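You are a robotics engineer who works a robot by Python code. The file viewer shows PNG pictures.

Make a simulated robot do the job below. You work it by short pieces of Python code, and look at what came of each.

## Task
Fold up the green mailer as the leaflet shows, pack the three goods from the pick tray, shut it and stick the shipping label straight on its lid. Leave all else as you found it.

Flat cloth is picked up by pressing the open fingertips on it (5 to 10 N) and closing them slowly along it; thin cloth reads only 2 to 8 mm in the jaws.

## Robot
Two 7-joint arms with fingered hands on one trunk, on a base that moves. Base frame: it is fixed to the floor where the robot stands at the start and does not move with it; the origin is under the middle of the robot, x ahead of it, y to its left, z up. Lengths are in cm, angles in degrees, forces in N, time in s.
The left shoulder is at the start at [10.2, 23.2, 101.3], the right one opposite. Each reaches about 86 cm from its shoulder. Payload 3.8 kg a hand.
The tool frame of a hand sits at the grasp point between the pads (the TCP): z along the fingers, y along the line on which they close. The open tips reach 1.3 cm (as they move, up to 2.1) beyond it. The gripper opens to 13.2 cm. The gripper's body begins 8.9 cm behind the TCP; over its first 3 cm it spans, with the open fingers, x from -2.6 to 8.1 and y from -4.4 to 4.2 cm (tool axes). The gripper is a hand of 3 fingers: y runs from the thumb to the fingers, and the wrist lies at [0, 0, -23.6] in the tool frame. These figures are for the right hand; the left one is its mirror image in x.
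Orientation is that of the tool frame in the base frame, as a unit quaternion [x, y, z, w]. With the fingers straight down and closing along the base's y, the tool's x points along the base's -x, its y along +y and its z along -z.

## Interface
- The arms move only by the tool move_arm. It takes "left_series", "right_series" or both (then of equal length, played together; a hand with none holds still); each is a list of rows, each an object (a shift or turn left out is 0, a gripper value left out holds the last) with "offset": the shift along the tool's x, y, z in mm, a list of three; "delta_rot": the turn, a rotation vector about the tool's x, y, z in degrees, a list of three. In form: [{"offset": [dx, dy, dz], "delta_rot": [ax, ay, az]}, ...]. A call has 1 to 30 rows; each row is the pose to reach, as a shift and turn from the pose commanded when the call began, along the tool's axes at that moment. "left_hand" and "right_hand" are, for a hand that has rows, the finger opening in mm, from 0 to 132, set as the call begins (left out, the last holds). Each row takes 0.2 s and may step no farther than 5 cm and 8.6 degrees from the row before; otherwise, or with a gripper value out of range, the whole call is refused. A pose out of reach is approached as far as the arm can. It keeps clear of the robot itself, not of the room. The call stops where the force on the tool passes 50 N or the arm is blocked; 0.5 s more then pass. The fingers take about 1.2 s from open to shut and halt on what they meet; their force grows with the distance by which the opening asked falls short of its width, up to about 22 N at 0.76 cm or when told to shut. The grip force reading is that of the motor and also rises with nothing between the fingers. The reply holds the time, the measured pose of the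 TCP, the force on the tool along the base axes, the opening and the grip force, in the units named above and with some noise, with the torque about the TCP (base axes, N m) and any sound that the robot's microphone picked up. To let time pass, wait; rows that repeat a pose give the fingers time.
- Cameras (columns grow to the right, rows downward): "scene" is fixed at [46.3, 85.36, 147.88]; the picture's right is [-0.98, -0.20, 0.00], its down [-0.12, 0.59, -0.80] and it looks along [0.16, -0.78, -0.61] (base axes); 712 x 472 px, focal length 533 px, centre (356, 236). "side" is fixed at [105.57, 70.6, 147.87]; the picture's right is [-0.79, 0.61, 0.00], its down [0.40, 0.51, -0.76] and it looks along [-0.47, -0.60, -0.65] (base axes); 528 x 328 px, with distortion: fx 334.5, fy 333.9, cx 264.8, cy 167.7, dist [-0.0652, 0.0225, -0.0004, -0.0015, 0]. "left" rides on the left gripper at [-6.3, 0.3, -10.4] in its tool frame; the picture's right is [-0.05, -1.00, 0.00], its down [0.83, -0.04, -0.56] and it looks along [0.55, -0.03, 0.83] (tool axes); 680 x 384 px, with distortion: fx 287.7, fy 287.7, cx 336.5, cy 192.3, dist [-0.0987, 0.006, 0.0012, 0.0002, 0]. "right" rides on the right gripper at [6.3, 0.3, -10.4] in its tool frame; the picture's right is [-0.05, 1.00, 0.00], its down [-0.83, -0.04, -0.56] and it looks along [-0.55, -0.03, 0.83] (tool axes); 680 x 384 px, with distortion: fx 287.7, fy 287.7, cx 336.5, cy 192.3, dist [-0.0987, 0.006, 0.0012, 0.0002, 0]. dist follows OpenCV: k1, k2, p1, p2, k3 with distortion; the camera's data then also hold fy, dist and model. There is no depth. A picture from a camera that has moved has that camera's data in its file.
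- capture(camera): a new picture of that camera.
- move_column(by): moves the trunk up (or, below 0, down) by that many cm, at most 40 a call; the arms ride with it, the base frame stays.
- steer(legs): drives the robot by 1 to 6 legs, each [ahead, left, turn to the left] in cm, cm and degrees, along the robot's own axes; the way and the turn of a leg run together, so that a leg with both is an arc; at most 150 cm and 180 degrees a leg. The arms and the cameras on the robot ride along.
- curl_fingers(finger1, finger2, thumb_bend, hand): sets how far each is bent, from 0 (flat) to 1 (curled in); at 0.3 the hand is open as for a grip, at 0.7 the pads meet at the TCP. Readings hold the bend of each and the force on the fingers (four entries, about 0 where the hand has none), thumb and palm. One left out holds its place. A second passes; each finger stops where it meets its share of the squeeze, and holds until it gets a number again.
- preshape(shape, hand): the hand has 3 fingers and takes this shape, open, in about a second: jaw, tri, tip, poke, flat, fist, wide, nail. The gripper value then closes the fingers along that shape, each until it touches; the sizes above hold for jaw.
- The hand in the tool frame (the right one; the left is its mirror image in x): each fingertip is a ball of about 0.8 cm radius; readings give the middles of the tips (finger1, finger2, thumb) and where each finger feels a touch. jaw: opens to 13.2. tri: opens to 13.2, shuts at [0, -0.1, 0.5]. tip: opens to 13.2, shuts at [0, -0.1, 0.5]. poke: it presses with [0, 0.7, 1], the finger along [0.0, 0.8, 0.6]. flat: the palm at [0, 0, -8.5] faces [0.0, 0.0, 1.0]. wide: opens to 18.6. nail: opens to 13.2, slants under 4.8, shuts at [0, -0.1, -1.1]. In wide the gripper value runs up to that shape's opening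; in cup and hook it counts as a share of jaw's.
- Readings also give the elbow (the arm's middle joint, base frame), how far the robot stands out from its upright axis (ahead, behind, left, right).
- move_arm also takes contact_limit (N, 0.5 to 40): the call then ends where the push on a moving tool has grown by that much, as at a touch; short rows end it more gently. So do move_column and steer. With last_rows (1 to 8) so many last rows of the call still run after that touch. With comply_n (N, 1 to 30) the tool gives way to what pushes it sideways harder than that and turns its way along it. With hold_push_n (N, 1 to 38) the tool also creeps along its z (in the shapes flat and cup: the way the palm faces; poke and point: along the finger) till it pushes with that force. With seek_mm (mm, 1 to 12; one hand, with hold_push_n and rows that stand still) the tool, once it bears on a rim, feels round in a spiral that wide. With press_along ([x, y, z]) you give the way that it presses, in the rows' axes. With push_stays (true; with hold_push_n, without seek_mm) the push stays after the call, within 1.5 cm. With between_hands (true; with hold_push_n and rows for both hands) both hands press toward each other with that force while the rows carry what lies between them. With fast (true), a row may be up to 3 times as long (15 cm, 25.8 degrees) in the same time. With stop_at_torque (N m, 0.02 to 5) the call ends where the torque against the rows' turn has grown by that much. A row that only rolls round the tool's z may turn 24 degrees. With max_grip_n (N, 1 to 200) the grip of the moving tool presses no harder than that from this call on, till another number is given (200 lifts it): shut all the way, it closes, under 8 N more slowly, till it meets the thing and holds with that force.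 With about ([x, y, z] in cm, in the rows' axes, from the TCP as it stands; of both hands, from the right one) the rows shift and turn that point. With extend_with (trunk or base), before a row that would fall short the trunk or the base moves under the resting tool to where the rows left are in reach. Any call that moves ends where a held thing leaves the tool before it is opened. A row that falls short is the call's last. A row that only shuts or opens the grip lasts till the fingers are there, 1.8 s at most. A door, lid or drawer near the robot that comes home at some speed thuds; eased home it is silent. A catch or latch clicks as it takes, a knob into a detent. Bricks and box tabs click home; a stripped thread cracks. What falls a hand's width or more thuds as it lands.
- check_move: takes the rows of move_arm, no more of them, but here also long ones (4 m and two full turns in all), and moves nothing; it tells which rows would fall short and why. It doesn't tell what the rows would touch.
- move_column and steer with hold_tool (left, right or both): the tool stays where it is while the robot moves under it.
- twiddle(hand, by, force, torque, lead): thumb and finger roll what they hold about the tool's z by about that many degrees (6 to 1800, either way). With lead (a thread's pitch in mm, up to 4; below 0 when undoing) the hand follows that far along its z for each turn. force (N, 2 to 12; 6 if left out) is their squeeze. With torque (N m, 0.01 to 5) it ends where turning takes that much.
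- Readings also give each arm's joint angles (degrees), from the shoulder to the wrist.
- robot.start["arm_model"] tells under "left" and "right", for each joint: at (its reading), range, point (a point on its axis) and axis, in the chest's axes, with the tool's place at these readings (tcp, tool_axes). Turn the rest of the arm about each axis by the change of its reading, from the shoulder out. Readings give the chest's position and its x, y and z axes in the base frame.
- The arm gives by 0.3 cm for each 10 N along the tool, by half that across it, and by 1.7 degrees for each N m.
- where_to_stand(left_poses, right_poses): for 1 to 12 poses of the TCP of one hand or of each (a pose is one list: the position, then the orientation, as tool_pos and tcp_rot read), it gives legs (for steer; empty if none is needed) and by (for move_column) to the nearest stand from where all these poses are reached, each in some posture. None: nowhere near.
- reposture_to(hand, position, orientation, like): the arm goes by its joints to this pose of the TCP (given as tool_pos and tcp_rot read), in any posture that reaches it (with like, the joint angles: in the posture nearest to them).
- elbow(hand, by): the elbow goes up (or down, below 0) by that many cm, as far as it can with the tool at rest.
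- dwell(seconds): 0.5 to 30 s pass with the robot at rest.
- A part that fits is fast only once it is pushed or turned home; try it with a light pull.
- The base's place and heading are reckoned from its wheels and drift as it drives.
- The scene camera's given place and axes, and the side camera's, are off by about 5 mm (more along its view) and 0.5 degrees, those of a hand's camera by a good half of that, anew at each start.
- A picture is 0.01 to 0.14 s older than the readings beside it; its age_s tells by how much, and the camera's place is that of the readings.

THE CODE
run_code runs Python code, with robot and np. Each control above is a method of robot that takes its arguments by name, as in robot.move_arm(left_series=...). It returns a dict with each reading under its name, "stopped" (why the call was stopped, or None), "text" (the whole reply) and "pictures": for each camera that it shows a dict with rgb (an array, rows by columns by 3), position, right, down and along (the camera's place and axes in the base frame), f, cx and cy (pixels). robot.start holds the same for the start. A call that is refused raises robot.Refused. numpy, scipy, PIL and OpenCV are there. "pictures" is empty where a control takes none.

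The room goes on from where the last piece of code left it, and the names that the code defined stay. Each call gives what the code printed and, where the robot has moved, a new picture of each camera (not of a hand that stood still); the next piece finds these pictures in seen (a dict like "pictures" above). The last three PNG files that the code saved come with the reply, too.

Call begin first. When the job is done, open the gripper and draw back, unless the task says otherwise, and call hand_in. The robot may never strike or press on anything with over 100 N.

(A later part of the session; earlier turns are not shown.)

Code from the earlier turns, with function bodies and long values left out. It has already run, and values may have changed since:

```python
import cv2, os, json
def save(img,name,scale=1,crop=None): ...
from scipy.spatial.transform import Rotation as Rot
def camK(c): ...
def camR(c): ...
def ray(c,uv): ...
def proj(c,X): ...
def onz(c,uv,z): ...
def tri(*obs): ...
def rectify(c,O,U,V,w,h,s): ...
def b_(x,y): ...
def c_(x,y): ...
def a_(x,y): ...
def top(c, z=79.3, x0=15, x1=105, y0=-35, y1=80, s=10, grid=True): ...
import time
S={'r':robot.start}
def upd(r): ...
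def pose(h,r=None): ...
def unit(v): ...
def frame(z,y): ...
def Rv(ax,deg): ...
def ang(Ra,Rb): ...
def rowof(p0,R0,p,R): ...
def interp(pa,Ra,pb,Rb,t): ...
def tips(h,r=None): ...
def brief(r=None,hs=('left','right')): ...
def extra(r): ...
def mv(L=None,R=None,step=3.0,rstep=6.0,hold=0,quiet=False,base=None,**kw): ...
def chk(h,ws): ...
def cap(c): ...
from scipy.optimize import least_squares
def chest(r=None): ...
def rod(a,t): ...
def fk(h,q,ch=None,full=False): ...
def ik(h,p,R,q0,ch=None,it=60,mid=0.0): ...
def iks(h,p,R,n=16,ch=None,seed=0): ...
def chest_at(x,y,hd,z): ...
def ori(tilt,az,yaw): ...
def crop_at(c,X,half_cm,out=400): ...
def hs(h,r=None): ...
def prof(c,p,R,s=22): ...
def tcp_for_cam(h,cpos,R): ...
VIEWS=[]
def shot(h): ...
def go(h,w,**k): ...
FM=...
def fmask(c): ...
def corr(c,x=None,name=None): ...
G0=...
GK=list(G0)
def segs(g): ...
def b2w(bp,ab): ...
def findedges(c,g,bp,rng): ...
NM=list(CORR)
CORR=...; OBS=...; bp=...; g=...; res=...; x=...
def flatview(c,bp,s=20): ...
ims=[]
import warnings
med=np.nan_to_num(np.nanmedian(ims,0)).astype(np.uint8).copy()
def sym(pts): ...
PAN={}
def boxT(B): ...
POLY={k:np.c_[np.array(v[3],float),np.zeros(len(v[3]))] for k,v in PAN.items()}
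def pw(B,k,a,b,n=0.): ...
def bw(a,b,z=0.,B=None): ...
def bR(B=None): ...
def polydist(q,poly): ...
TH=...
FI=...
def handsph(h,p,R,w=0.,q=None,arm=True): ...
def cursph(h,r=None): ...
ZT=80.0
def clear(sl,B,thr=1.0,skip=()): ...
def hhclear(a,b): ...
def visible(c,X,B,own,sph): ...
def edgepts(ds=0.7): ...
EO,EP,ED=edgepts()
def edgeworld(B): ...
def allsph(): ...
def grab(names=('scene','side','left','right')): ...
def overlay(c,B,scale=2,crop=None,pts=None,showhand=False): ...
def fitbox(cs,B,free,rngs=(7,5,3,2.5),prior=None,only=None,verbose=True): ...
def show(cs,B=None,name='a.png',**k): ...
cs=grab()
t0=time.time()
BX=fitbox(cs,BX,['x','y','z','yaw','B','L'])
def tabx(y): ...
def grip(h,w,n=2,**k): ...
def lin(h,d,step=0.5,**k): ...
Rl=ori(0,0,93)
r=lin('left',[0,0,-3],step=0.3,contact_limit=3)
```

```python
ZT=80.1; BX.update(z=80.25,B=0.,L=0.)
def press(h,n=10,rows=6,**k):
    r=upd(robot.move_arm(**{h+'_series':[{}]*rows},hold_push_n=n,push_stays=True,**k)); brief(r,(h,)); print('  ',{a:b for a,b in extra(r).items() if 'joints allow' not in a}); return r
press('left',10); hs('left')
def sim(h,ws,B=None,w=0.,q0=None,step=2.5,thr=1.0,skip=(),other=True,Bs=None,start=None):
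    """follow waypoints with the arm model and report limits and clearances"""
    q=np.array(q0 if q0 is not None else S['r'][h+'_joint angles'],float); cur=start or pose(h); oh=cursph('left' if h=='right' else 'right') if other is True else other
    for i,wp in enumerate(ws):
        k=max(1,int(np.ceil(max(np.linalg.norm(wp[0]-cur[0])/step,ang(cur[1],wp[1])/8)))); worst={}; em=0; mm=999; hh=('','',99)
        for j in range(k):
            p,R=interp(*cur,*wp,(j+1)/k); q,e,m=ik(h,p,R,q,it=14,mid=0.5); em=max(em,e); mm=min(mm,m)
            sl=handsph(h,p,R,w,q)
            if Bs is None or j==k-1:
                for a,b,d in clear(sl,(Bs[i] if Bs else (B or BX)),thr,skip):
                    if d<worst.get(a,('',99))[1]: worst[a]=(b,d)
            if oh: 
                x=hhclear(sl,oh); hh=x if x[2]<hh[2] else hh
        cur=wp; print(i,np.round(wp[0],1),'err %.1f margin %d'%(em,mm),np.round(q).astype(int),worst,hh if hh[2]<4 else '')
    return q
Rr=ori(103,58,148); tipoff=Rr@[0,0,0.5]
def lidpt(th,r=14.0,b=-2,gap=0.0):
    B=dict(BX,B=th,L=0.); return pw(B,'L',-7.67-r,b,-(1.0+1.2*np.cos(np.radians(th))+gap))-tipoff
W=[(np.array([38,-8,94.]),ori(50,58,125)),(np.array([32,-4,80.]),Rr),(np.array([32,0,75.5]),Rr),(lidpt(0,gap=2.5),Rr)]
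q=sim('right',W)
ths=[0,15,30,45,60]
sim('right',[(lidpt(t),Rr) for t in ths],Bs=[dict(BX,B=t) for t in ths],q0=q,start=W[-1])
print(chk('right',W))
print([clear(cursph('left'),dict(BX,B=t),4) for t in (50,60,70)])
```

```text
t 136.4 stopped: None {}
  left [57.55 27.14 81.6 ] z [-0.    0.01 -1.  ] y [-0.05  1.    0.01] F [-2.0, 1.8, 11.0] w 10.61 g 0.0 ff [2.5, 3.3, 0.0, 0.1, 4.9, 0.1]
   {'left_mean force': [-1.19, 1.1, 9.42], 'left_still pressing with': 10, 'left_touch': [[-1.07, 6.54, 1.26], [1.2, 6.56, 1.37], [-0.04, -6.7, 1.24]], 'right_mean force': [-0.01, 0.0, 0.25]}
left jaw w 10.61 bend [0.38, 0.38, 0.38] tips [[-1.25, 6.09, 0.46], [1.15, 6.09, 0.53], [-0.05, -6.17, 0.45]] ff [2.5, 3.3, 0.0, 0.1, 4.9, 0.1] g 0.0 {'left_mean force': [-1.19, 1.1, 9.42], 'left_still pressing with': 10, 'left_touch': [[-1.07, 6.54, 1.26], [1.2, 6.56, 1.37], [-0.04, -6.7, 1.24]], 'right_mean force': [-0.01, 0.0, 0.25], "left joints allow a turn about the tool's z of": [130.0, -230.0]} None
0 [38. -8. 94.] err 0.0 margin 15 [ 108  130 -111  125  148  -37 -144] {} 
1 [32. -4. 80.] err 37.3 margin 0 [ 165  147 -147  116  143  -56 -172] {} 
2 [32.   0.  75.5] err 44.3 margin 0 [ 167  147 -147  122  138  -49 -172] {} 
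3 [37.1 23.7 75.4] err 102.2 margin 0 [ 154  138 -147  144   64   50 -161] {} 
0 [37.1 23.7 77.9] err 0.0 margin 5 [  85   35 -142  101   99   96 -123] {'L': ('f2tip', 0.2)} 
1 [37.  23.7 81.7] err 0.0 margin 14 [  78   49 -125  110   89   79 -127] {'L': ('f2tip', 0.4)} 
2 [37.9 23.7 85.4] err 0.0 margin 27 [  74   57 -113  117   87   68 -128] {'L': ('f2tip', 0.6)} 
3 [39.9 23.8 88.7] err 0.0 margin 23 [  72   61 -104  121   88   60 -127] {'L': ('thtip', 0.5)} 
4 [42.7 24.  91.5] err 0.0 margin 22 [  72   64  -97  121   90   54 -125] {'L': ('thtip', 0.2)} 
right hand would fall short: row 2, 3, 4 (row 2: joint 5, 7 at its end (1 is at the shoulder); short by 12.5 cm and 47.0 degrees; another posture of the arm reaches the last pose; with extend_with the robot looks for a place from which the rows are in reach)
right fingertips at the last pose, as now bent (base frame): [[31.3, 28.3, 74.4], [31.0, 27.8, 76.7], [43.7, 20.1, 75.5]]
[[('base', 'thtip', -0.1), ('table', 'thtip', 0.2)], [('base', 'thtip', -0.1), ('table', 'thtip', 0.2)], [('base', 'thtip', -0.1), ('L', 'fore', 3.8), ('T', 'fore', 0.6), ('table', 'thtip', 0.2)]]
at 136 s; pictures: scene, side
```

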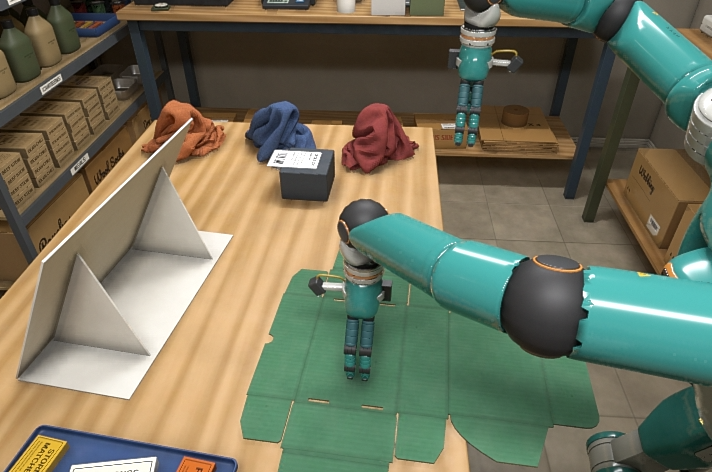

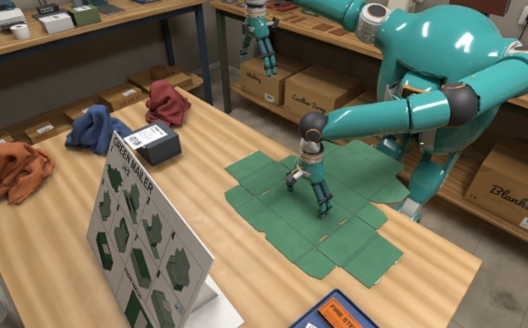

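```python
def liks(h,p,R,n=14,top=4):
    s=iks(h,np.array(p,float),R,n=n)
    for o in s[:top]: print('   ',np.round(o[0]).astype(int).tolist(),'margin',round(o[1]),'elbow',np.round(o[2]).astype(int))
    return s
for az in (58,40):
    Rr=ori(100,az,90+az); tipoff=Rr@[0,0,0.5]
    for p in (lidpt(0,gap=2.5),[34,0,76],[34,-4,88],lidpt(60)):
        print(az,p); liks('right',p,Rr,top=3)
```

```text
58 [37.06 23.69 75.46]
    [10, 29, -32, 98, -18, 32, -55] margin 46 elbow [  3 -13  82]
    [46, 51, -87, 99, -115, -52, 64] margin 45 elbow [ 21 -18  91]
    [3, 12, -13, 98, -56, 44, -28] margin 35 elbow [-2 -5 80]
58 [34, 0, 76]
    [-3, 50, -16, 90, -7, 61, -50] margin 54 elbow [ -1 -23  91]
    [-3, 25, 13, 89, -44, 73, -23] margin 42 elbow [ -5 -13  84]
    [29, 74, -78, 91, 43, 73, -88] margin 42 elbow [ 13 -28  99]
58 [34, -4, 88]
    [-16, 59, 3, 107, -3, 56, -39] margin 37 elbow [ -4 -27  98]
    [-8, 27, 26, 108, -44, 71, -3] margin 36 elbow [ -7 -15  86]
    [47, 96, -96, 109, 50, 78, -88] margin 35 elbow [ 14 -30 112]
58 [42.67 24.   91.49]
    [15, 27, -17, 122, -79, 22, 18] margin 22 elbow [  6 -12  82]
    [21, 40, -28, 122, -47, 9, -8] margin 22 elbow [ 10 -17  85]
    [23, 43, -31, 122, -17, 6, -37] margin 22 elbow [ 11 -19  87]
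40 [36.94 23.79 75.46]
    [35, 44, -79, 103, -101, -56, 40] margin 41 elbow [ 16 -17  87]
    [-1, 15, -27, 102, -15, 25, -72] margin 38 elbow [-5 -6 81]
    [-4, 5, -18, 102, -42, 30, -51] margin 28 elbow [-7 -1 81]
40 [34, 0, 76]
    [-12, 38, -9, 99, -5, 48, -59] margin 45 elbow [ -8 -19  89]
    [21, 72, -73, 101, -121, -71, 73] margin 43 elbow [ 10 -28  98]
    [-11, 13, 15, 99, -45, 60, -28] margin 36 elbow [-10  -8  84]
40 [34, -4, 88]
    [-24, 46, 7, 118, -2, 40, -47] margin 26 elbow [-11 -23  96]
    [-14, 15, 28, 119, -51, 57, -4] margin 25 elbow [-12  -9  85]
    [20, 95, -72, 120, -115, -74, 74] margin 24 elbow [ 10 -31 111]
40 [42.55 24.1  91.49]
    [4, 6, -16, 128, -117, 21, 32] margin 16 elbow [-2 -1 80]
    [9, 19, -24, 128, 29, -9, -107] margin 16 elbow [ 1 -8 80]
    [12, 25, -28, 128, -19, -9, -55] margin 16 elbow [  3 -11  81]
at 136 s; pictures: none, as the robot has not moved
```

```python
def repost(h,p,R,like=None):
    k={} if like is None else {'like':[float(a) for a in like]}
    r=upd(robot.reposture_to(hand=h,position=[float(a) for a in p],orientation=[float(a) for a in Rot.from_matrix(R).as_quat()],**k)); brief(r,(h,)); print('   q',r[h+'_joint angles'],r[h+'_elbow']); return r
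Rr=ori(100,58,148); tipoff=Rr@[0,0,0.5]
grip('right',4)
repost('right',[35,-10,93],Rr,[-10,55,0,105,-5,56,-40])
W=[(np.array([34,-2,76.]),Rr),(lidpt(0,gap=2.2),Rr)]
q=sim('right',W,thr=2); print(chk('right',W)); brief()
```

```text
Traceback (most recent call last):
  File "code25", line 7, in <module>
    repost('right',[35,-10,93],Rr,[-10,55,0,105,-5,56,-40])
    ~~~~~~^^^^^^^^^^^^^^^^^^^^^^^^^^^^^^^^^^^^^^^^^^^^^^^^^
  File "code25", line 4, in repost
    r=upd(robot.reposture_to(hand=h,position=[float(a) for a in p],orientation=[float(a) for a in Rot.from_matrix(R).as_quat()],**k)); brief(r,(h,)); print('   q',r[h+'_joint angles'],r[h+'_elbow']); return r
          ~~~~~~~~~~~~~~~~~~^^^^^^^^^^^^^^^^^^^^^^^^^^^^^^^^^^^^^^^^^^^^^^^^^^^^^^^^^^^^^^^^^^^^^^^^^^^^^^^^^^^^^^^^^^^^^^^^^^^^^^^^
Refused: it found no way there; nothing moved
at 142 s; pictures: scene, right, side
```

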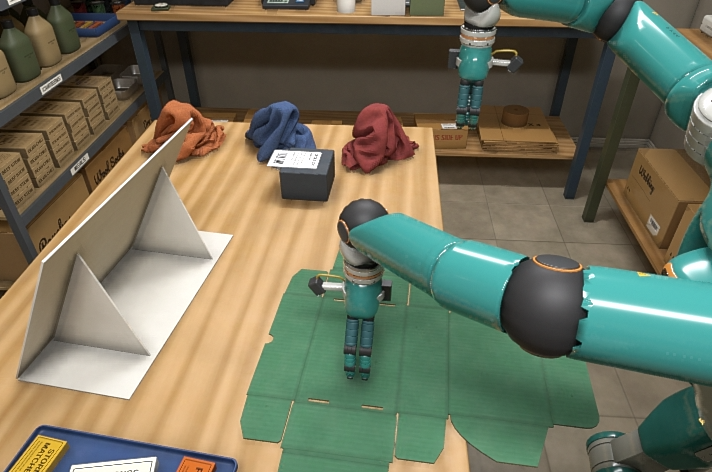

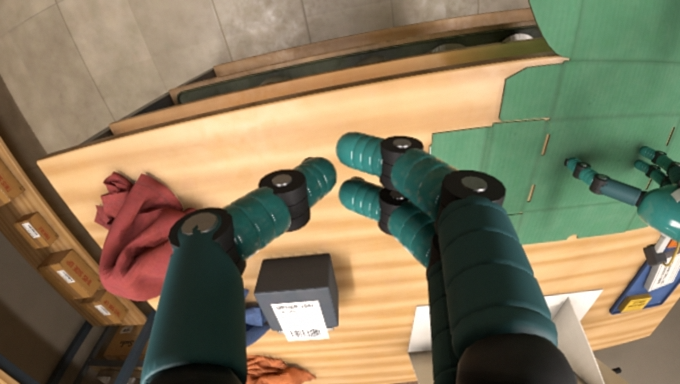

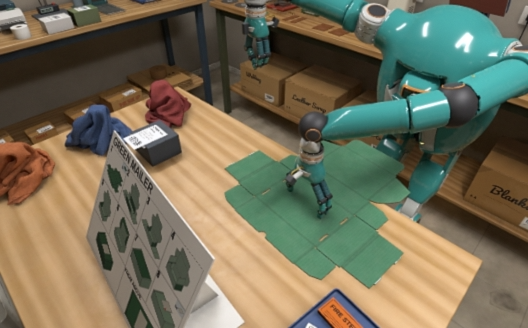

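```python
def jpath(h,q1,n=8,q0=None,B=None):
    q0=np.array(q0 if q0 is not None else S['r'][h+'_joint angles'],float); oh=cursph('left' if h=='right' else 'right'); out=[]
    for t in np.linspace(0,1,n+1)[1:]:
        q=q0+(np.array(q1)-q0)*t; p,R,pts,_=fk(h,q,None,True); sl=handsph(h,p,R,S['r'][h+'_width'],q)
        print(round(t,2),p,'z',R[:,2],'elbow',np.round(pts[3]),clear(sl,B or BX,5),hhclear(sl,oh)[2]); out.append((q,p,R))
    return out
q1,e,m=ik('right',np.array([35,-10,93.]),Rr,[-10,55,0,105,-5,56,-40]); print(q1,e,m)
JP=jpath('right',q1)
q2,e,m=ik('right',np.array([35,-10,93.]),Rr,[47,96,-96,109,50,78,-88]); print(q2,e,m)
JP2=jpath('right',q2)
```

```text
[-21.15  64.98  13.33 103.51   1.92  62.77 -32.97] 5.9319866879803495e-05 40.49411356492851
0.12 [ 53.47 -10.22  99.07] z [ 0.29  0.06 -0.95] elbow [ 21. -27. 118.] [] 28.9
0.25 [60.07 -8.82 96.07] z [ 0.56  0.15 -0.82] elbow [ 21. -27. 114.] [] 27.1
0.38 [63.93 -7.93 94.74] z [ 0.75  0.25 -0.61] elbow [ 20. -28. 110.] [] 26.2
0.5 [64.5  -7.81 94.64] z [ 0.87  0.34 -0.36] elbow [ 17. -28. 106.] [] 26.1
0.62 [61.6  -8.34 95.06] z [ 0.89  0.44 -0.12] elbow [ 13. -29. 103.] [] 26.5
0.75 [55.39 -9.08 95.21] z [0.83 0.55 0.07] elbow [  8. -29. 101.] [] 27.8
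0.88 [46.34 -9.61 94.54] z [0.7  0.69 0.18] elbow [  2. -29. 101.] [] 30.7
1.0 [ 35. -10.  93.] z [0.52 0.84 0.17] elbow [ -4. -29. 102.] [] 36.3
[ 48.33 105.37 -95.83 105.87  48.12  84.84 -77.05] 0.00041007397205025913 30.161422879187256
0.12 [ 51.43 -12.24  98.33] z [ 0.23  0.06 -0.97] elbow [ 19. -27. 120.] [] 31.2
0.25 [ 56.39 -13.27  94.15] z [ 0.46  0.11 -0.88] elbow [ 18. -28. 119.] [] 31.0
0.38 [ 59.22 -14.04  91.24] z [ 0.63  0.18 -0.75] elbow [ 17. -28. 118.] [] 30.9
0.5 [ 59.47 -13.9   89.38] z [ 0.75  0.28 -0.6 ] elbow [ 17. -29. 117.] [] 30.8
0.62 [ 56.92 -12.78  88.45] z [ 0.79  0.43 -0.42] elbow [ 15. -29. 117.] [] 29.9
0.75 [ 51.61 -11.17  88.53] z [ 0.76  0.6  -0.25] elbow [ 14. -29. 117.] [] 29.8
0.88 [44.   -9.92 89.94] z [ 0.66  0.75 -0.05] elbow [ 13. -30. 117.] [] 31.5
1.0 [ 35. -10.  93.] z [0.52 0.84 0.17] elbow [ 12. -30. 117.] [] 35.8
at 142 s; pictures: none, as the robot has not moved
```

```python
for i in (2,5,7):
    q,p,R=JP[i]; repost('right',p+[0,0,2],R,q)
W=[(np.array([34,-2,76.]),Rr),(lidpt(0,gap=2.2),Rr)]
q=sim('right',W,thr=2); print(chk('right',W)); brief()
```

```text
t 145.0 stopped: None {}
  right [63.88 -7.98 96.8 ] z [ 0.75  0.24 -0.61] y [-0.1   0.96  0.26] F [0.1, -0.2, -0.1] w 0.49 g 0.0 ff [0.1, 0.0, 0.1, 0.1, 0.0, 0.0]
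   q [54.5, 86.2, -30.1, 103.4, 69.4, -42.0, -46.4] [19.79, -27.78, 110.42]
t 147.2 stopped: None {}
  right [55.35 -9.1  97.26] z [0.83 0.56 0.08] y [-0.56  0.8   0.21] F [-0.2, 0.3, 0.7] w 0.49 g 0.1 ff [0.0, 0.0, 0.0, 0.2, 0.1, 0.0]
   q [7.3, 74.3, -1.8, 105.0, 27.6, 20.1, -36.2] [7.86, -29.6, 102.17]
t 148.9 stopped: None {}
  right [34.97 -9.95 94.98] z [0.52 0.83 0.17] y [-0.85  0.53  0.  ] F [0.7, 0.6, 0.0] w 0.49 g 0.1 ff [0.1, 0.0, 0.1, 0.0, 0.0, 0.1]
   q [-23.1, 64.9, 17.0, 106.0, 1.5, 61.3, -30.4] [-4.86, -29.18, 102.62]
0 [34. -2. 76.] err 0.0 margin 38 [ -4  47 -10  87 -12  65 -45] {} 
1 [37.1 23.7 75.8] err 0.0 margin 44 [  9  27 -30  99 -24  32 -50] {} 
every row is in reach
right fingertips at the last pose, as now bent (base frame): [[36.7, 24.7, 74.7], [36.4, 24.4, 77.1], [38.2, 23.4, 75.9]]
t 148.9 stopped: None {}
  left [57.63 26.95 81.59] z [ 0.  0. -1.] y [-0.05  1.    0.  ] F [-0.6, -1.4, 11.3] w 10.41 g 0.0 ff [5.7, 0.0, 0.1, 0.0, 5.1, 0.0]
  right [34.97 -9.95 94.98] z [0.52 0.83 0.17] y [-0.85  0.53  0.  ] F [0.7, 0.6, 0.0] w 0.49 g 0.1 ff [0.1, 0.0, 0.1, 0.0, 0.0, 0.1]
at 149 s; pictures: scene, right, side
```

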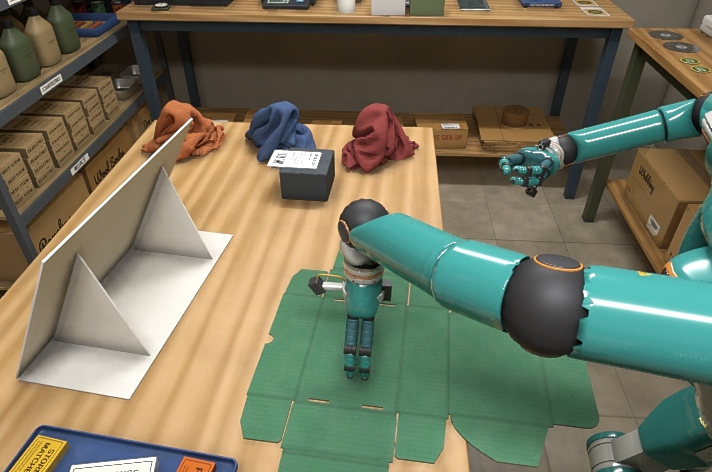

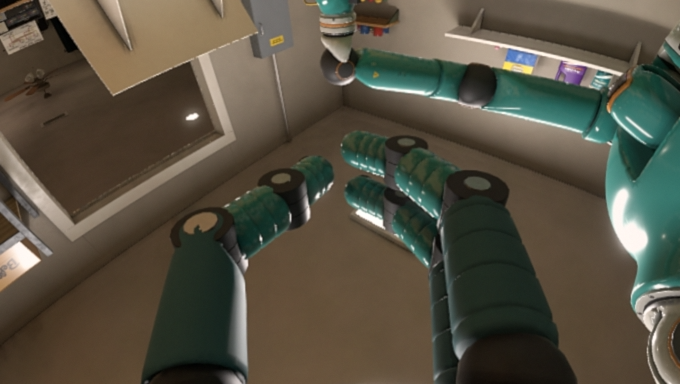

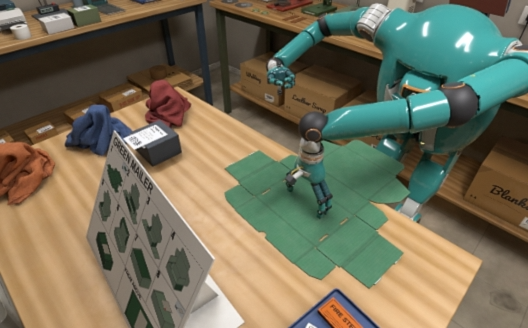

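```python
go('right',W,contact_limit=None) if False else go('right',W,step=2.5)
go('right',[(lidpt(t),Rr) for t in (0,5,10,15,20,25,30)],step=1.0,hold=3)
cs=grab(('scene','side','left')); BX=fitbox(cs,dict(BX,B=29),['x','y','yaw','B','L','T','ry']); show(cs); brief()
```

```text
extra {'left_still pressing with': 10, 'left_touch': [[-1.12, 6.5, 1.34], [1.17, 6.49, 1.28], [0.01, -6.75, 1.3]], "right joints allow a turn about the tool's z of": [290.0, -150.0]}
t 153.4 stopped: None {}
  right [36.98 23.55 75.83] z [0.52 0.83 0.17] y [-0.85  0.53  0.  ] F [0.4, 0.3, 0.7] w 0.49 g 0.0 ff [0.1, 0.0, 0.0, 0.1, 0.0, 0.0]
   extra {'left_mean force': [-0.13, -1.32, 10.4], 'left_still pressing with': 10, 'left_touch': [[-1.0, 6.42, 1.39], None, [0.06, -6.67, 1.34]], 'right_mean force': [-0.58, -0.48, -2.49], 'right_touch': [None, None, [-0.57, -1.25, 1.45]], "right joints allow a turn about the tool's z of": [300.0, -170.0]}
t 157.1 stopped: None {}
  right [37.97 23.79 85.3 ] z [0.52 0.84 0.17] y [-0.85  0.53  0.  ] F [-0.1, -0.2, -3.0] w 0.41 g 0.1 ff [0.0, 0.1, 0.0, 0.0, 2.6, 0.0]
{'x': 58.8, 'y': 27.4, 'yaw': 3.1, 'B': 24.9, 'L': 6.3, 'T': -6.2, 'ry': 0.1} [('scene', 224, 0.2), ('side', 311, 0.17), ('left', 45, 0.49)]
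t 157.1 stopped: None {}
  left [57.67 26.81 81.52] z [ 0.  0. -1.] y [-0.05  1.    0.  ] F [0.0, -1.0, 11.1] w 10.48 g 0.0 ff [6.1, 0.2, 0.0, 0.0, 4.1, 0.1]
  right [37.97 23.79 85.3 ] z [0.52 0.84 0.17] y [-0.85  0.53  0.  ] F [-0.1, -0.2, -3.0] w 0.41 g 0.1 ff [0.0, 0.1, 0.0, 0.0, 2.6, 0.0]
at 157 s; pictures: scene, right, side, a.png
```

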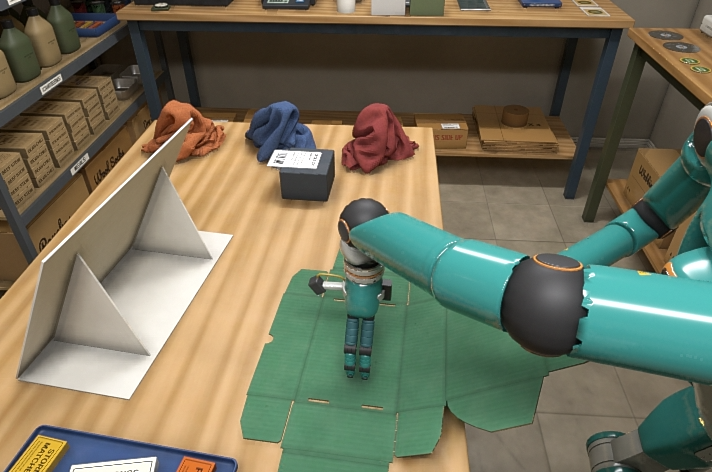

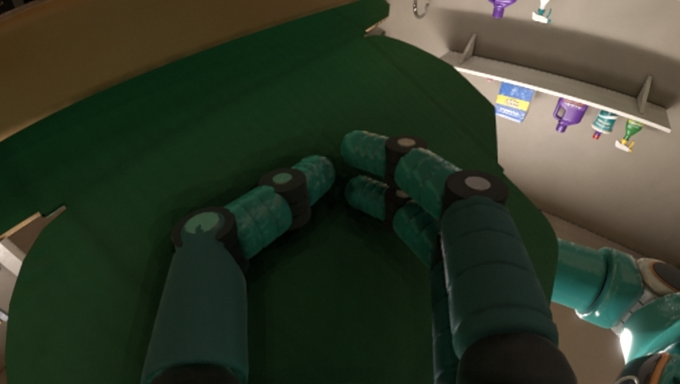

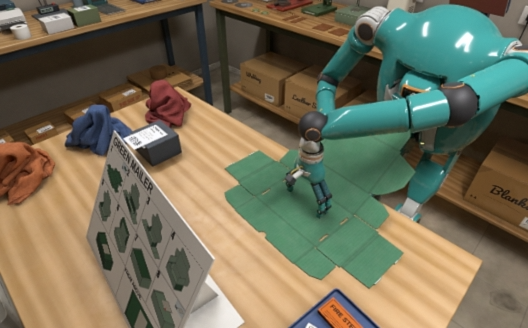

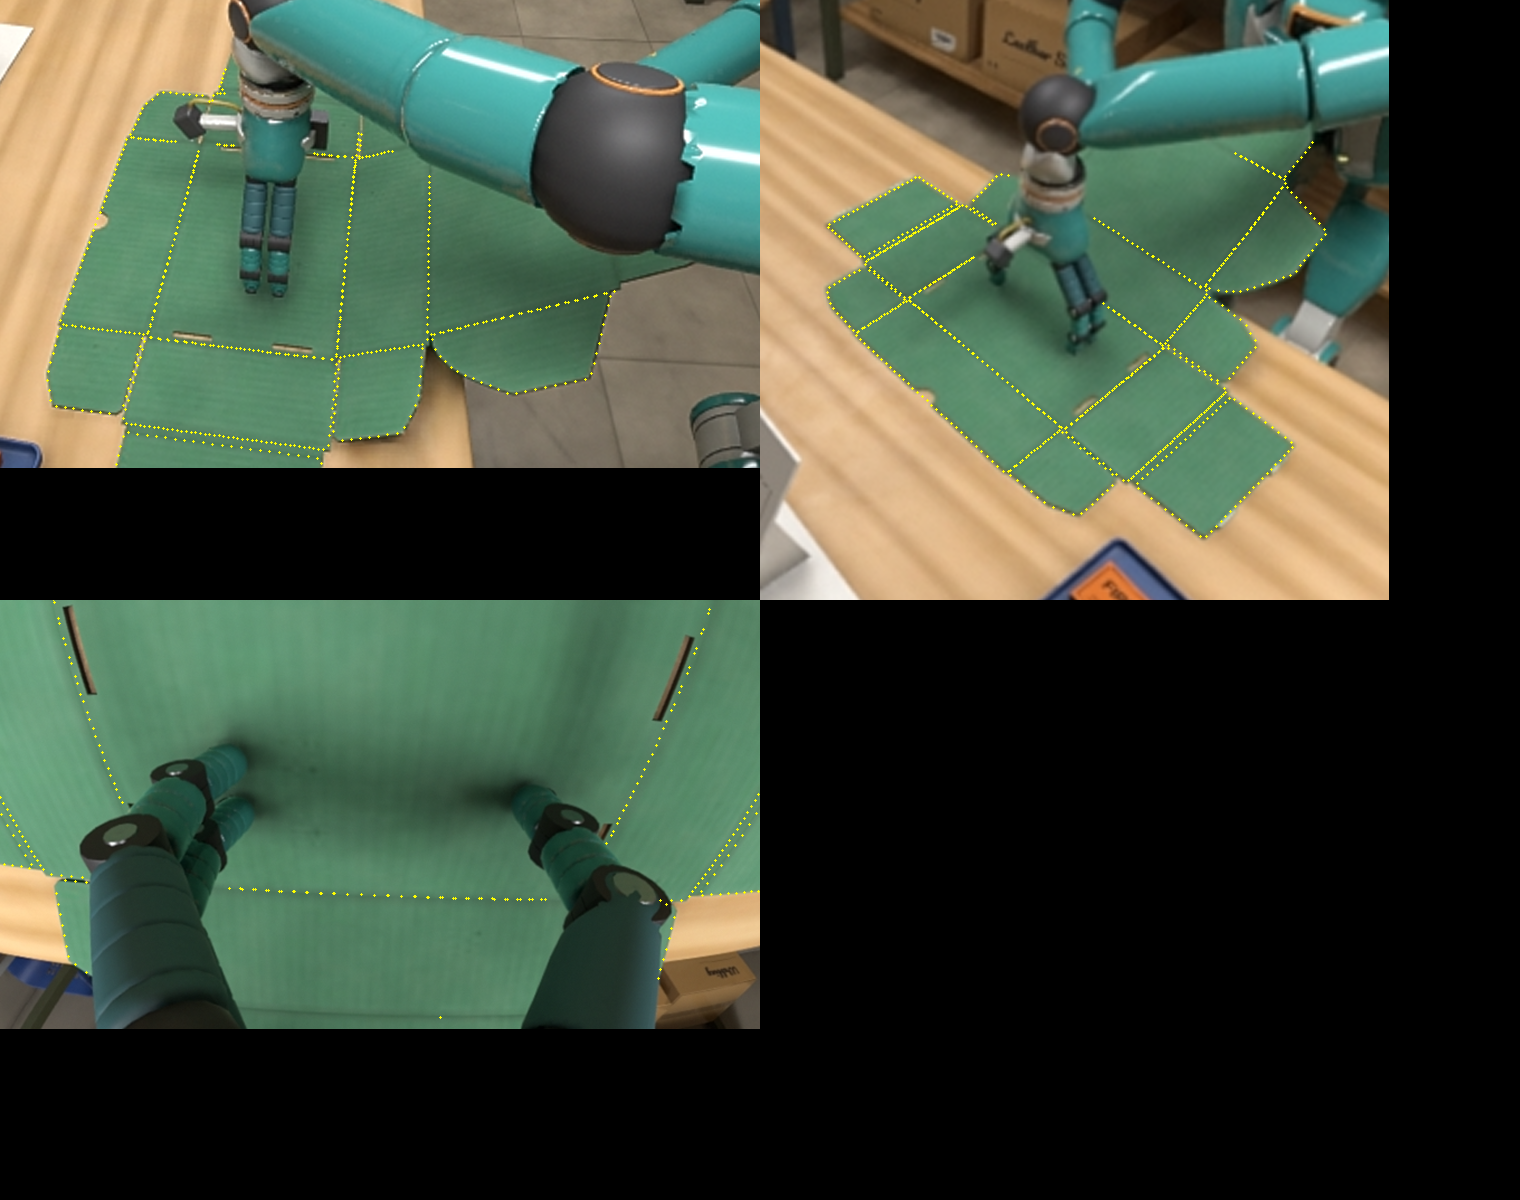

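```python
go('right',[(lidpt(t,r),Rr) for t,r in ((35,13.5),(42,12.5),(50,11.5),(56,11),(63,11))],step=1.0,hold=3,quiet=True); brief()
cs=grab(('scene','side')); BX=fitbox(cs,dict(BX,B=58,L=4,T=0),['x','y','yaw','B','L'])
for t in (52,42,32,22):
    r=go('right',(lidpt(t,12.5),Rr),step=1.0,hold=3,quiet=True); print(t,r['right_mean force'],r['right_finger forces'])
    cs=grab(('scene','side')); BX=fitbox(cs,dict(BX,B=BX['B']-4),['B','L'],rngs=(10,7,4,2.5))
show(cs)
```

```text
t 160.0 stopped: None {}
  left [57.71 27.   81.57] z [-0.    0.01 -1.  ] y [-0.05  1.    0.01] F [0.5, -0.9, 10.8] w 10.49 g 0.1 ff [1.2, 4.7, 0.0, 0.0, 4.4, 0.0]
  right [44.71 24.32 89.31] z [0.52 0.84 0.18] y [-0.85  0.53 -0.01] F [-2.9, 1.0, -0.9] w 0.57 g 0.1 ff [0.0, 0.1, 0.0, 0.0, 2.1, 0.0]
{'x': 58.9, 'y': 27.4, 'yaw': 3.1, 'B': 64.1, 'L': 1.5} [('scene', 309, 0.14), ('side', 406, 0.17)]
52 [-0.95, -0.02, -0.75] [0.1, 0.0, 0.0, 0.0, 1.0, 0.0]
{'B': 50.7, 'L': 4.8} [('scene', 299, 0.19), ('side', 352, 0.19)]
42 [-0.49, 0.0, -0.5] [0.0, 0.0, 0.1, 0.0, 0.9, 0.1]
{'B': 38.6, 'L': 4.2} [('scene', 237, 0.19), ('side', 332, 0.19)]
32 [-0.09, 0.24, 0.17] [0.0, 0.1, 0.1, 0.1, 0.0, 0.0]
{'B': 28.7, 'L': 2.1} [('scene', 220, 0.2), ('side', 316, 0.19)]
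22 [0.26, -0.05, -0.33] [0.1, 0.0, 0.0, 0.1, 0.1, 0.0]
{'B': 28.6, 'L': 2.1} [('scene', 219, 0.21), ('side', 321, 0.19)]
at 166 s; pictures: scene, right, side, a.png
```

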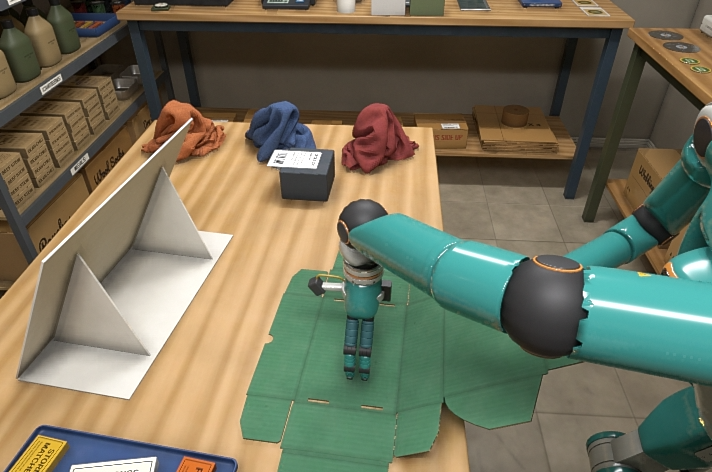

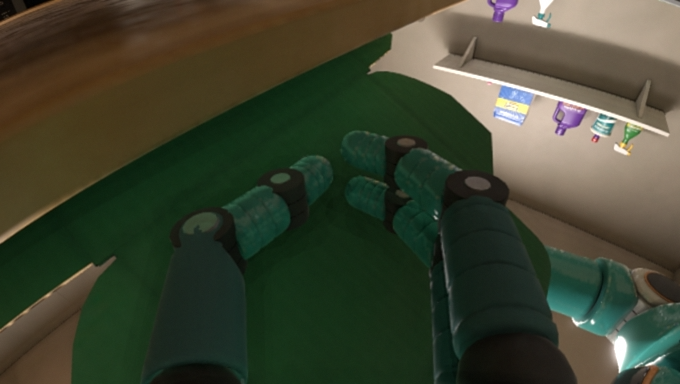

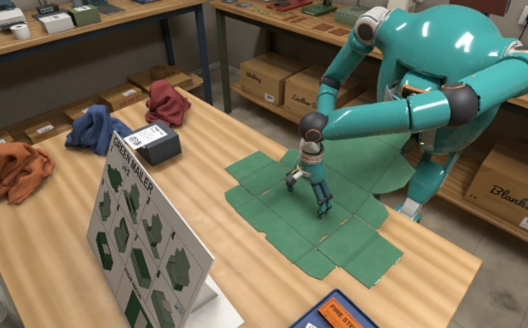

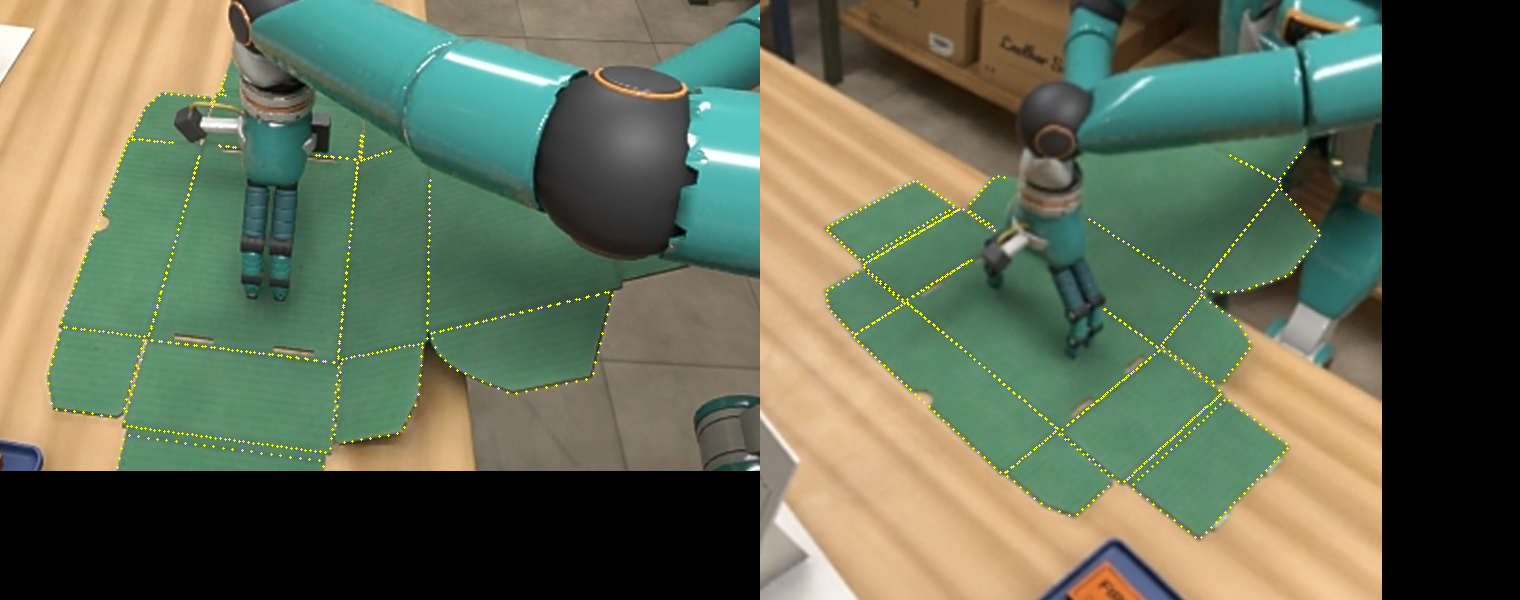

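```python
go('right',[(np.array([34,-2,80.]),Rr),(np.array([33,-14,92.]),Rr)],step=3,quiet=True)
def slide(h,x,y,yaw,n=6,rstep=5,step=0.8):
    global BX
    p,R=pose(h); c0=np.array([BX['x'],BX['y'],0]); k=int(np.ceil(max(abs(yaw-BX['yaw'])/rstep,np.hypot(x-BX['x'],y-BX['y'])/step,1))); assert k<=28
    rows=[]
    for t in np.arange(1,k+1)/k:
        Rz=Rv([0,0,1],(yaw-BX['yaw'])*t); c=c0+(np.array([x,y,0])-c0)*t
        rows.append(rowof(p,R,c+Rz@(p-c0),Rz@R))
    r=upd(robot.move_arm(**{h+'_series':rows+[rows[-1]]*2},hold_push_n=n,push_stays=True)); brief(r,(h,)); BX=dict(BX,x=x,y=y,yaw=yaw); return r
slide('left',56,25,63)
cs=grab(('scene','side')); BX=fitbox(cs,BX,['x','y','yaw','B','L'],rngs=(12,8,5,3,2.5)); show(cs)
```

```text
t 173.0 stopped: None {}
  left [55.74 23.94 81.64] z [-0.01  0.   -1.  ] y [-0.89  0.47  0.01] F [3.7, 0.5, 3.8] w 10.54 g 0.1 ff [0.1, 4.7, 0.0, 0.0, 0.7, 0.0]
{'x': 56.4, 'y': 23.6, 'yaw': 66.2, 'B': 30.1, 'L': -5.0} [('scene', 84, 0.34), ('side', 195, 0.38)]
at 173 s; pictures: scene, right, left, side, a.png
```

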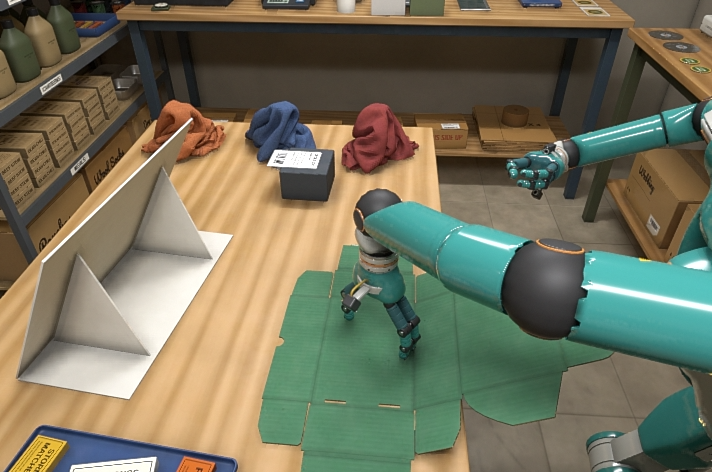

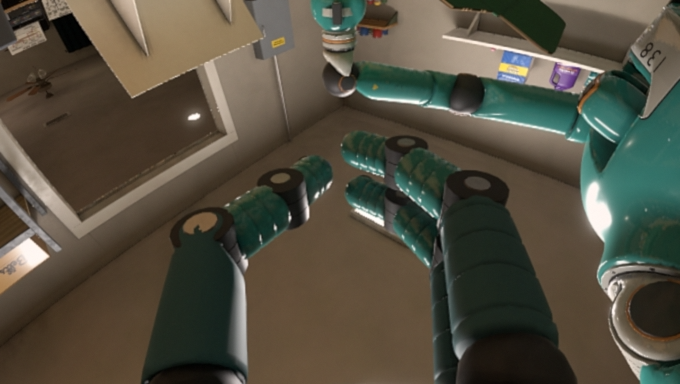

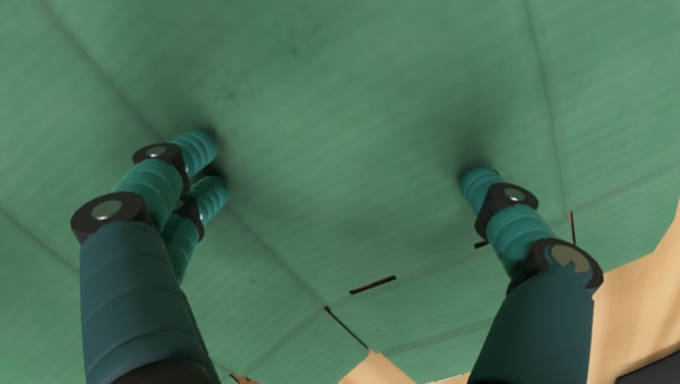

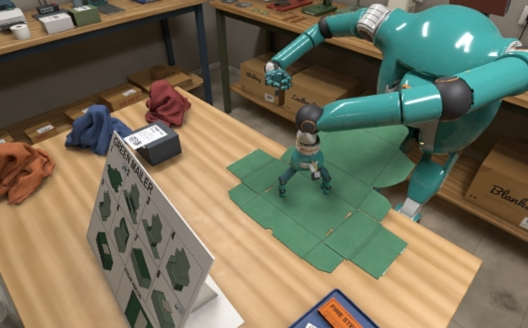

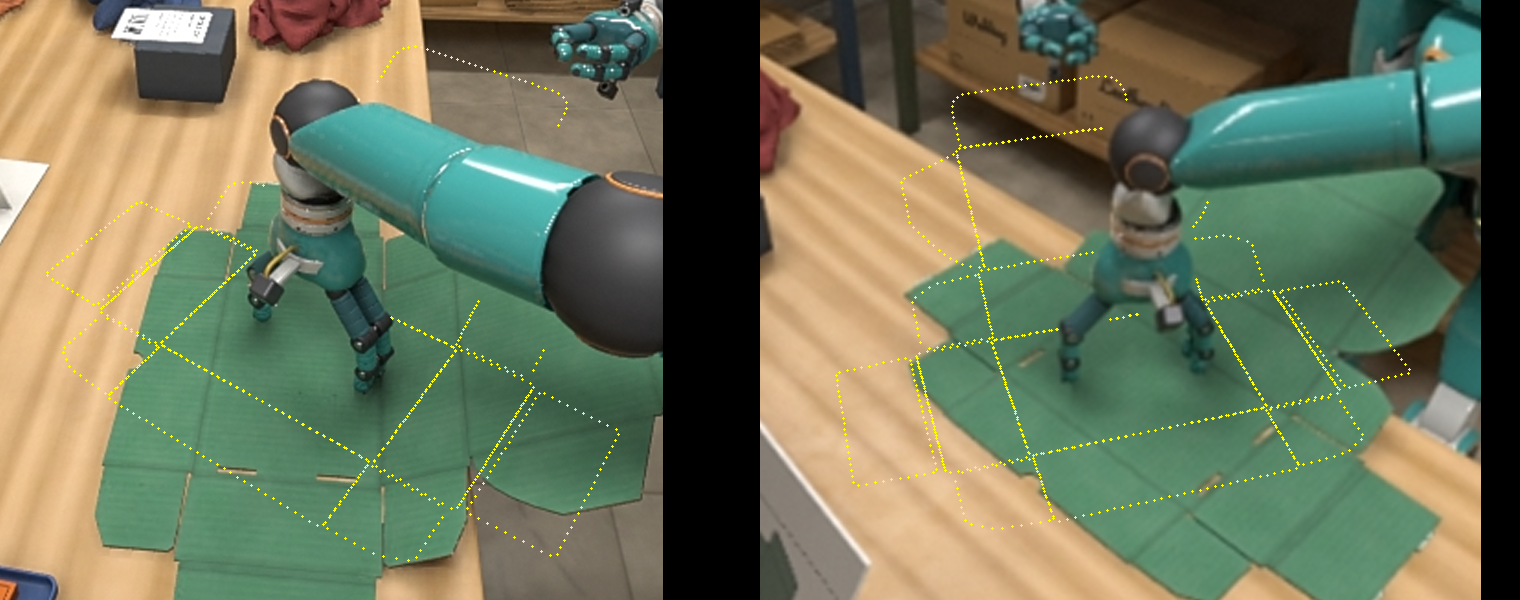

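```python
BX=fitbox(cs,dict(BX,x=56.5,y=26.5,yaw=7,B=28.6,L=2),['x','y','yaw'],rngs=(12,8,5,3,2.5))
r=press('left',12)
for d in ((1.5,0),(-1.5,0)):
    p,R=pose('left'); rows=[rowof(p,R,p+np.array([*d,0])*t,R) for t in np.linspace(0.125,1,8)]
    r=upd(robot.move_arm(left_series=rows,hold_push_n=12,push_stays=True)); brief(r,('left',))
    cs=grab(('scene','side')); BX=fitbox(cs,BX,['x','y','yaw'],rngs=(14,8,5,3,2.5))
```

```text
{'x': 56.9, 'y': 26.9, 'yaw': 5.8} [('scene', 241, 0.33), ('side', 315, 0.18)]
t 174.7 stopped: None {}
  left [55.79 23.9  81.62] z [-0.01 -0.   -1.  ] y [-0.89  0.47  0.  ] F [1.9, 0.3, 10.6] w 10.43 g 0.1 ff [1.2, 8.6, 0.0, 0.0, 2.8, 0.0]
   {'left_mean force': [2.04, 0.75, 11.4], 'left_still pressing with': 12, 'left_touch': [[-1.24, 6.44, 1.29], [1.3, 6.52, 1.34], [-0.11, -6.7, 1.29]], 'right_mean force': [-0.11, -0.01, 0.1]}
t 176.8 stopped: None {}
  left [56.87 23.73 81.51] z [-0.01 -0.   -1.  ] y [-0.89  0.46  0.01] F [-5.8, -0.7, 12.3] w 10.59 g 0.0 ff [4.1, 2.2, 0.0, 0.0, 6.1, 0.0]
{'x': 56.9, 'y': 26.9, 'yaw': 5.9} [('scene', 234, 0.33), ('side', 319, 0.18)]
t 178.9 stopped: None {}
  left [55.94 23.95 81.55] z [-0.  0. -1.] y [-0.89  0.46  0.01] F [3.5, 0.6, 11.1] w 10.42 g 0.1 ff [0.0, 7.1, 0.0, 0.0, 3.6, 0.0]
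{'x': 56.8, 'y': 26.9, 'yaw': 5.9} [('scene', 238, 0.28), ('side', 317, 0.18)]
at 179 s; pictures: scene, side
```

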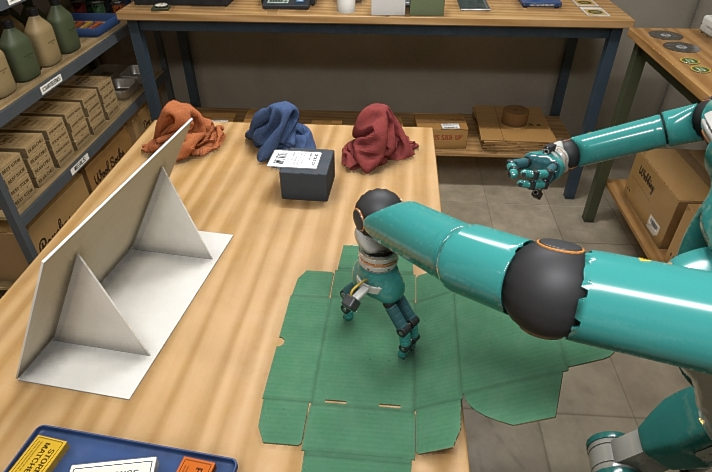

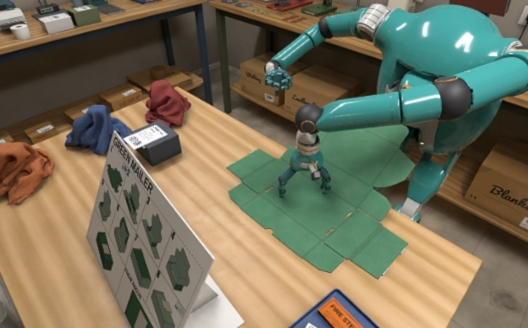

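```python
def place(h,R,w,target,which=None):
    """TCP so that the lowest fingertip (or mean of tips in xy) rests on target"""
    o,lab=handsph(h,np.zeros(3),R,w); t=o[[i for i,l in enumerate(lab) if l.endswith('tip')],:3]; f=o[[i for i,l in enumerate(lab) if l[:2] in('f1','f2','th')]]
    m=t.mean(0); low=(f[:,2]-f[:,3]).min()
    return np.array(target)-np.array([m[0],m[1],low])
for tilt,az in ((38,-105),(45,-100),(42,-95)):
    Rl=ori(tilt,az,az+270); pl=place('left',Rl,1.0,bw(2.5,5,0.08))
    print(tilt,az,Rl[:,0]); q=sim('left',[(pl+[0,0,6],Rl),(pl,Rl)],w=1.0,thr=0.5)
    sl=handsph('left',pl,Rl,1.0,q); print([(t,clear(sl,dict(BX,B=t),2.0,('base','table'))) for t in (100,115,125,130)])
def pushpt(h,R,w,B,k,a,b,side=-1,gap=0.):
    """TCP such that the fingers touch panel k at (a,b), from the outer (side=-1) or inner (+1) face"""
    Rk,t=boxT(B)[k]; n=Rk[:,2]*side; X=pw(B,k,a,b,0)
    o,lab=handsph(h,np.zeros(3),R,w); f=o[[i for i,l in enumerate(lab) if l.endswith('tip')]]; d=f[:,:3]@n-f[:,3]; m=f[d<d.min()+0.35,:3].mean(0); m=m-n*(m@n)+n*d.min()
    return X+n*(0.08+gap)-m
Ws=[];Bs=[]
for t,tl,az in ((29,100,58),(45,95,55),(60,90,50),(80,85,45),(100,75,40),(115,68,35),(126,62,35)):
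    Bt=dict(BX,B=t,L=3); R_=ori(tl,az,az+90); Ws.append((pushpt('right',R_,0.5,Bt,'L',-18.5,-2),R_)); Bs.append(Bt)
sim('right',Ws,Bs=Bs,w=0.5,other=sl,thr=2.0)
```

```text
38 -105 [-0.2  -0.76  0.62]
0 [59.3 32.3 88.3] err 0.0 margin 37 [100  37 -76  45 -52  78   5] {} 
1 [59.3 32.3 82.3] err 0.0 margin 36 [ 96  33 -76  39 -53  76  -1] {'base': ('f1tip', -0.0), 'table': ('f1tip', 0.2)} 
[(100, []), (115, []), (125, [('B', 'f2prox', 1.8), ('L', 'palm', 0.0), ('Wp', 'wrist', -0.8)]), (130, [('B', 'f2prox', 1.3), ('L', 'palm', -1.1), ('T', 'wrist', 1.4), ('Wp', 'wrist', -2.6)])]
45 -100 [-0.12 -0.7   0.71]
0 [59.3 32.4 88.3] err 0.0 margin 41 [ 96  41 -72  49 -49  74   7] {} 
1 [59.3 32.4 82.3] err 0.0 margin 40 [ 92  36 -72  42 -49  72   0] {'base': ('f1tip', -0.0), 'table': ('f1tip', 0.2)} 
[(100, []), (115, []), (125, [('B', 'f2prox', 1.7), ('L', 'palm', 0.6), ('Wp', 'wrist', -0.8)]), (130, [('B', 'f2prox', 1.2), ('L', 'palm', -0.1), ('Wp', 'wrist', -2.1)])]
42 -95 [-0.06 -0.74  0.67]
0 [59.3 32.4 88.3] err 0.0 margin 43 [ 97  44 -74  58 -52  68  15] {} 
1 [59.3 32.4 82.3] err 0.0 margin 48 [ 92  40 -74  52 -53  65  10] {'base': ('f1tip', -0.0), 'table': ('f1tip', 0.2)} 
[(100, []), (115, [('L', 'palm', 1.9), ('Wp', 'wrist', 1.1)]), (125, [('B', 'f2prox', 1.4), ('L', 'palm', -0.3), ('Wp', 'wrist', -2.2)]), (130, [('B', 'f2prox', 0.9), ('L', 'palm', -0.6), ('Wp', 'wrist', -3.3)])]
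0 [39.4 22.8 84.2] err 0.0 margin 26 [ 13  37 -30 114 -22  19 -42] {'B': ('thprox', 1.4), 'L': ('f2tip', 0.0), 'Wm': ('thprox', 1.8)} 
1 [40.1 23.5 87.4] err 0.0 margin 20 [ 17  42 -33 124 -22   3 -38] {'L': ('thtip', 0.0)} 
2 [42.3 23.8 89.3] err 0.0 margin 14 [ 23  46 -37 129 -19 -14 -36] {'L': ('thtip', 0.0)} 
3 [45.8 24.2 90.9] err 0.0 margin 13 [ 33  48 -40 131 -12 -29 -35] {'L': ('thtip', -0.0)} 
4 [49.6 24.7 91.2] err 0.0 margin 12 [ 47  50 -44 130   1 -46 -37] {'B': ('f1tip', 1.8), 'L': ('thtip', 0.0)} 
5 [52.4 25.1 90.6] err 0.0 margin 15 [ 54  47 -46 126   8 -56 -37] {'B': ('f1tip', 1.4), 'L': ('thtip', -0.0)} 
6 [54.3 25.3 89.7] err 0.0 margin 22 [ 60  47 -47 122  17 -58 -40] {'B': ('f1tip', 1.1), 'L': ('thtip', 0.0)}
at 179 s; pictures: none, as the robot has not moved
```

```python
import itertools
out=[]
for tilt,az,roll,a,b in itertools.product((45,52,58),(-100,-110,-120),(270,90,250,110),(3,4.5),(6,)):
    Rl=ori(tilt,az,az+roll); pl=place('left',Rl,1.0,bw(a,b,0.08))
    sl=handsph('left',pl,Rl,1.0); o,lab=sl; body=[i for i,l in enumerate(lab) if l[:2] not in('f1','f2','th')]
    low=(o[body,2]-o[body,3]).min()-80.3
    cl=clear(sl,dict(BX,B=130),6,('base','table','F','EFp','Sp','Rp','Ip','Sm')); m=min([c[2] for c in cl]+[6])
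    if min(m,low)>1.0:
        q,e,mg=ik('left',pl,Rl,[92,36,-72,42,-49,72,0] if roll>180 else [92,36,-72,42,-49,72,-170],it=25,mid=0.5)
        if e<0.3: out.append((round(min(m,low),1),tilt,az,roll,a,b,round(mg),int(q[3]),round(low,1),cl))
for o in sorted(out,reverse=True)[:10]: print(o)
```

```text
at 179 s; pictures: none, as the robot has not moved
```

```python
out=[]
for tilt,az,roll,a,b in itertools.product((45,52,60),(-85,-95,-105),(270,90,240,120),(3,4.5),(7.5,)):
    Rl=ori(tilt,az,az+roll); pl=place('left',Rl,1.0,bw(a,b,0.08))
    sl=handsph('left',pl,Rl,1.0); o,lab=sl; body=[i for i,l in enumerate(lab) if l[:2] not in('f1','f2','th')]
    low=(o[body,2]-o[body,3]).min()-80.3
    cl=clear(sl,dict(BX,B=127),6,('base','table','F','EFp','Sp','Rp','Ip','Sm')); m=min([c[2] for c in cl]+[6])
    if min(m,low)>0.3:
        q,e,mg=ik('left',pl,Rl,[92,36,-72,42,-49,72,0] if roll>180 else [92,36,-72,42,-49,72,-160],it=25,mid=0.5)
        out.append((e<0.3,round(min(m,low),1),tilt,az,roll,a,b,round(e,1),round(mg),int(q[3]),round(low,1),[c for c in cl if c[2]<2.5]))
for o in sorted(out,reverse=True)[:8]: print(o)
```

```text
(np.True_, np.float64(1.5), 60, -95, 240, 3, 7.5, np.float64(0.0), 36, 38, np.float64(1.5), [('Wp', 'palm', 1.7)])
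(np.True_, 1.5, 52, -95, 240, 4.5, 7.5, np.float64(0.0), 33, 35, np.float64(3.0), [('Wp', 'wrist', 1.5)])
(np.True_, 1.5, 52, -105, 240, 3, 7.5, np.float64(0.2), 9, 10, np.float64(3.0), [('Wp', 'wrist', 1.5)])
(np.True_, np.float64(1.4), 60, -85, 240, 4.5, 7.5, np.float64(0.0), 49, 51, np.float64(1.4), [('Wp', 'palm', 1.5)])
(np.True_, np.float64(1.4), 60, -95, 240, 4.5, 7.5, np.float64(0.0), 21, 23, np.float64(1.4), [])
(np.True_, 1.4, 52, -95, 270, 4.5, 7.5, np.float64(0.0), 32, 33, np.float64(1.9), [('Wp', 'palm', 1.4)])
(np.True_, 1.1, 60, -95, 120, 4.5, 7.5, np.float64(0.0), 13, 32, np.float64(3.8), [('L', 'thprox', 1.6), ('Wp', 'palm', 1.1)])
(np.True_, 0.8, 60, -85, 240, 3, 7.5, np.float64(0.0), 56, 58, np.float64(1.5), [('B', 'f2prox', 2.2), ('L', 'f2prox', 2.4), ('EBp', 'f2prox', 2.0), ('Wp', 'palm', 0.8)])
at 179 s; pictures: none, as the robot has not moved
```

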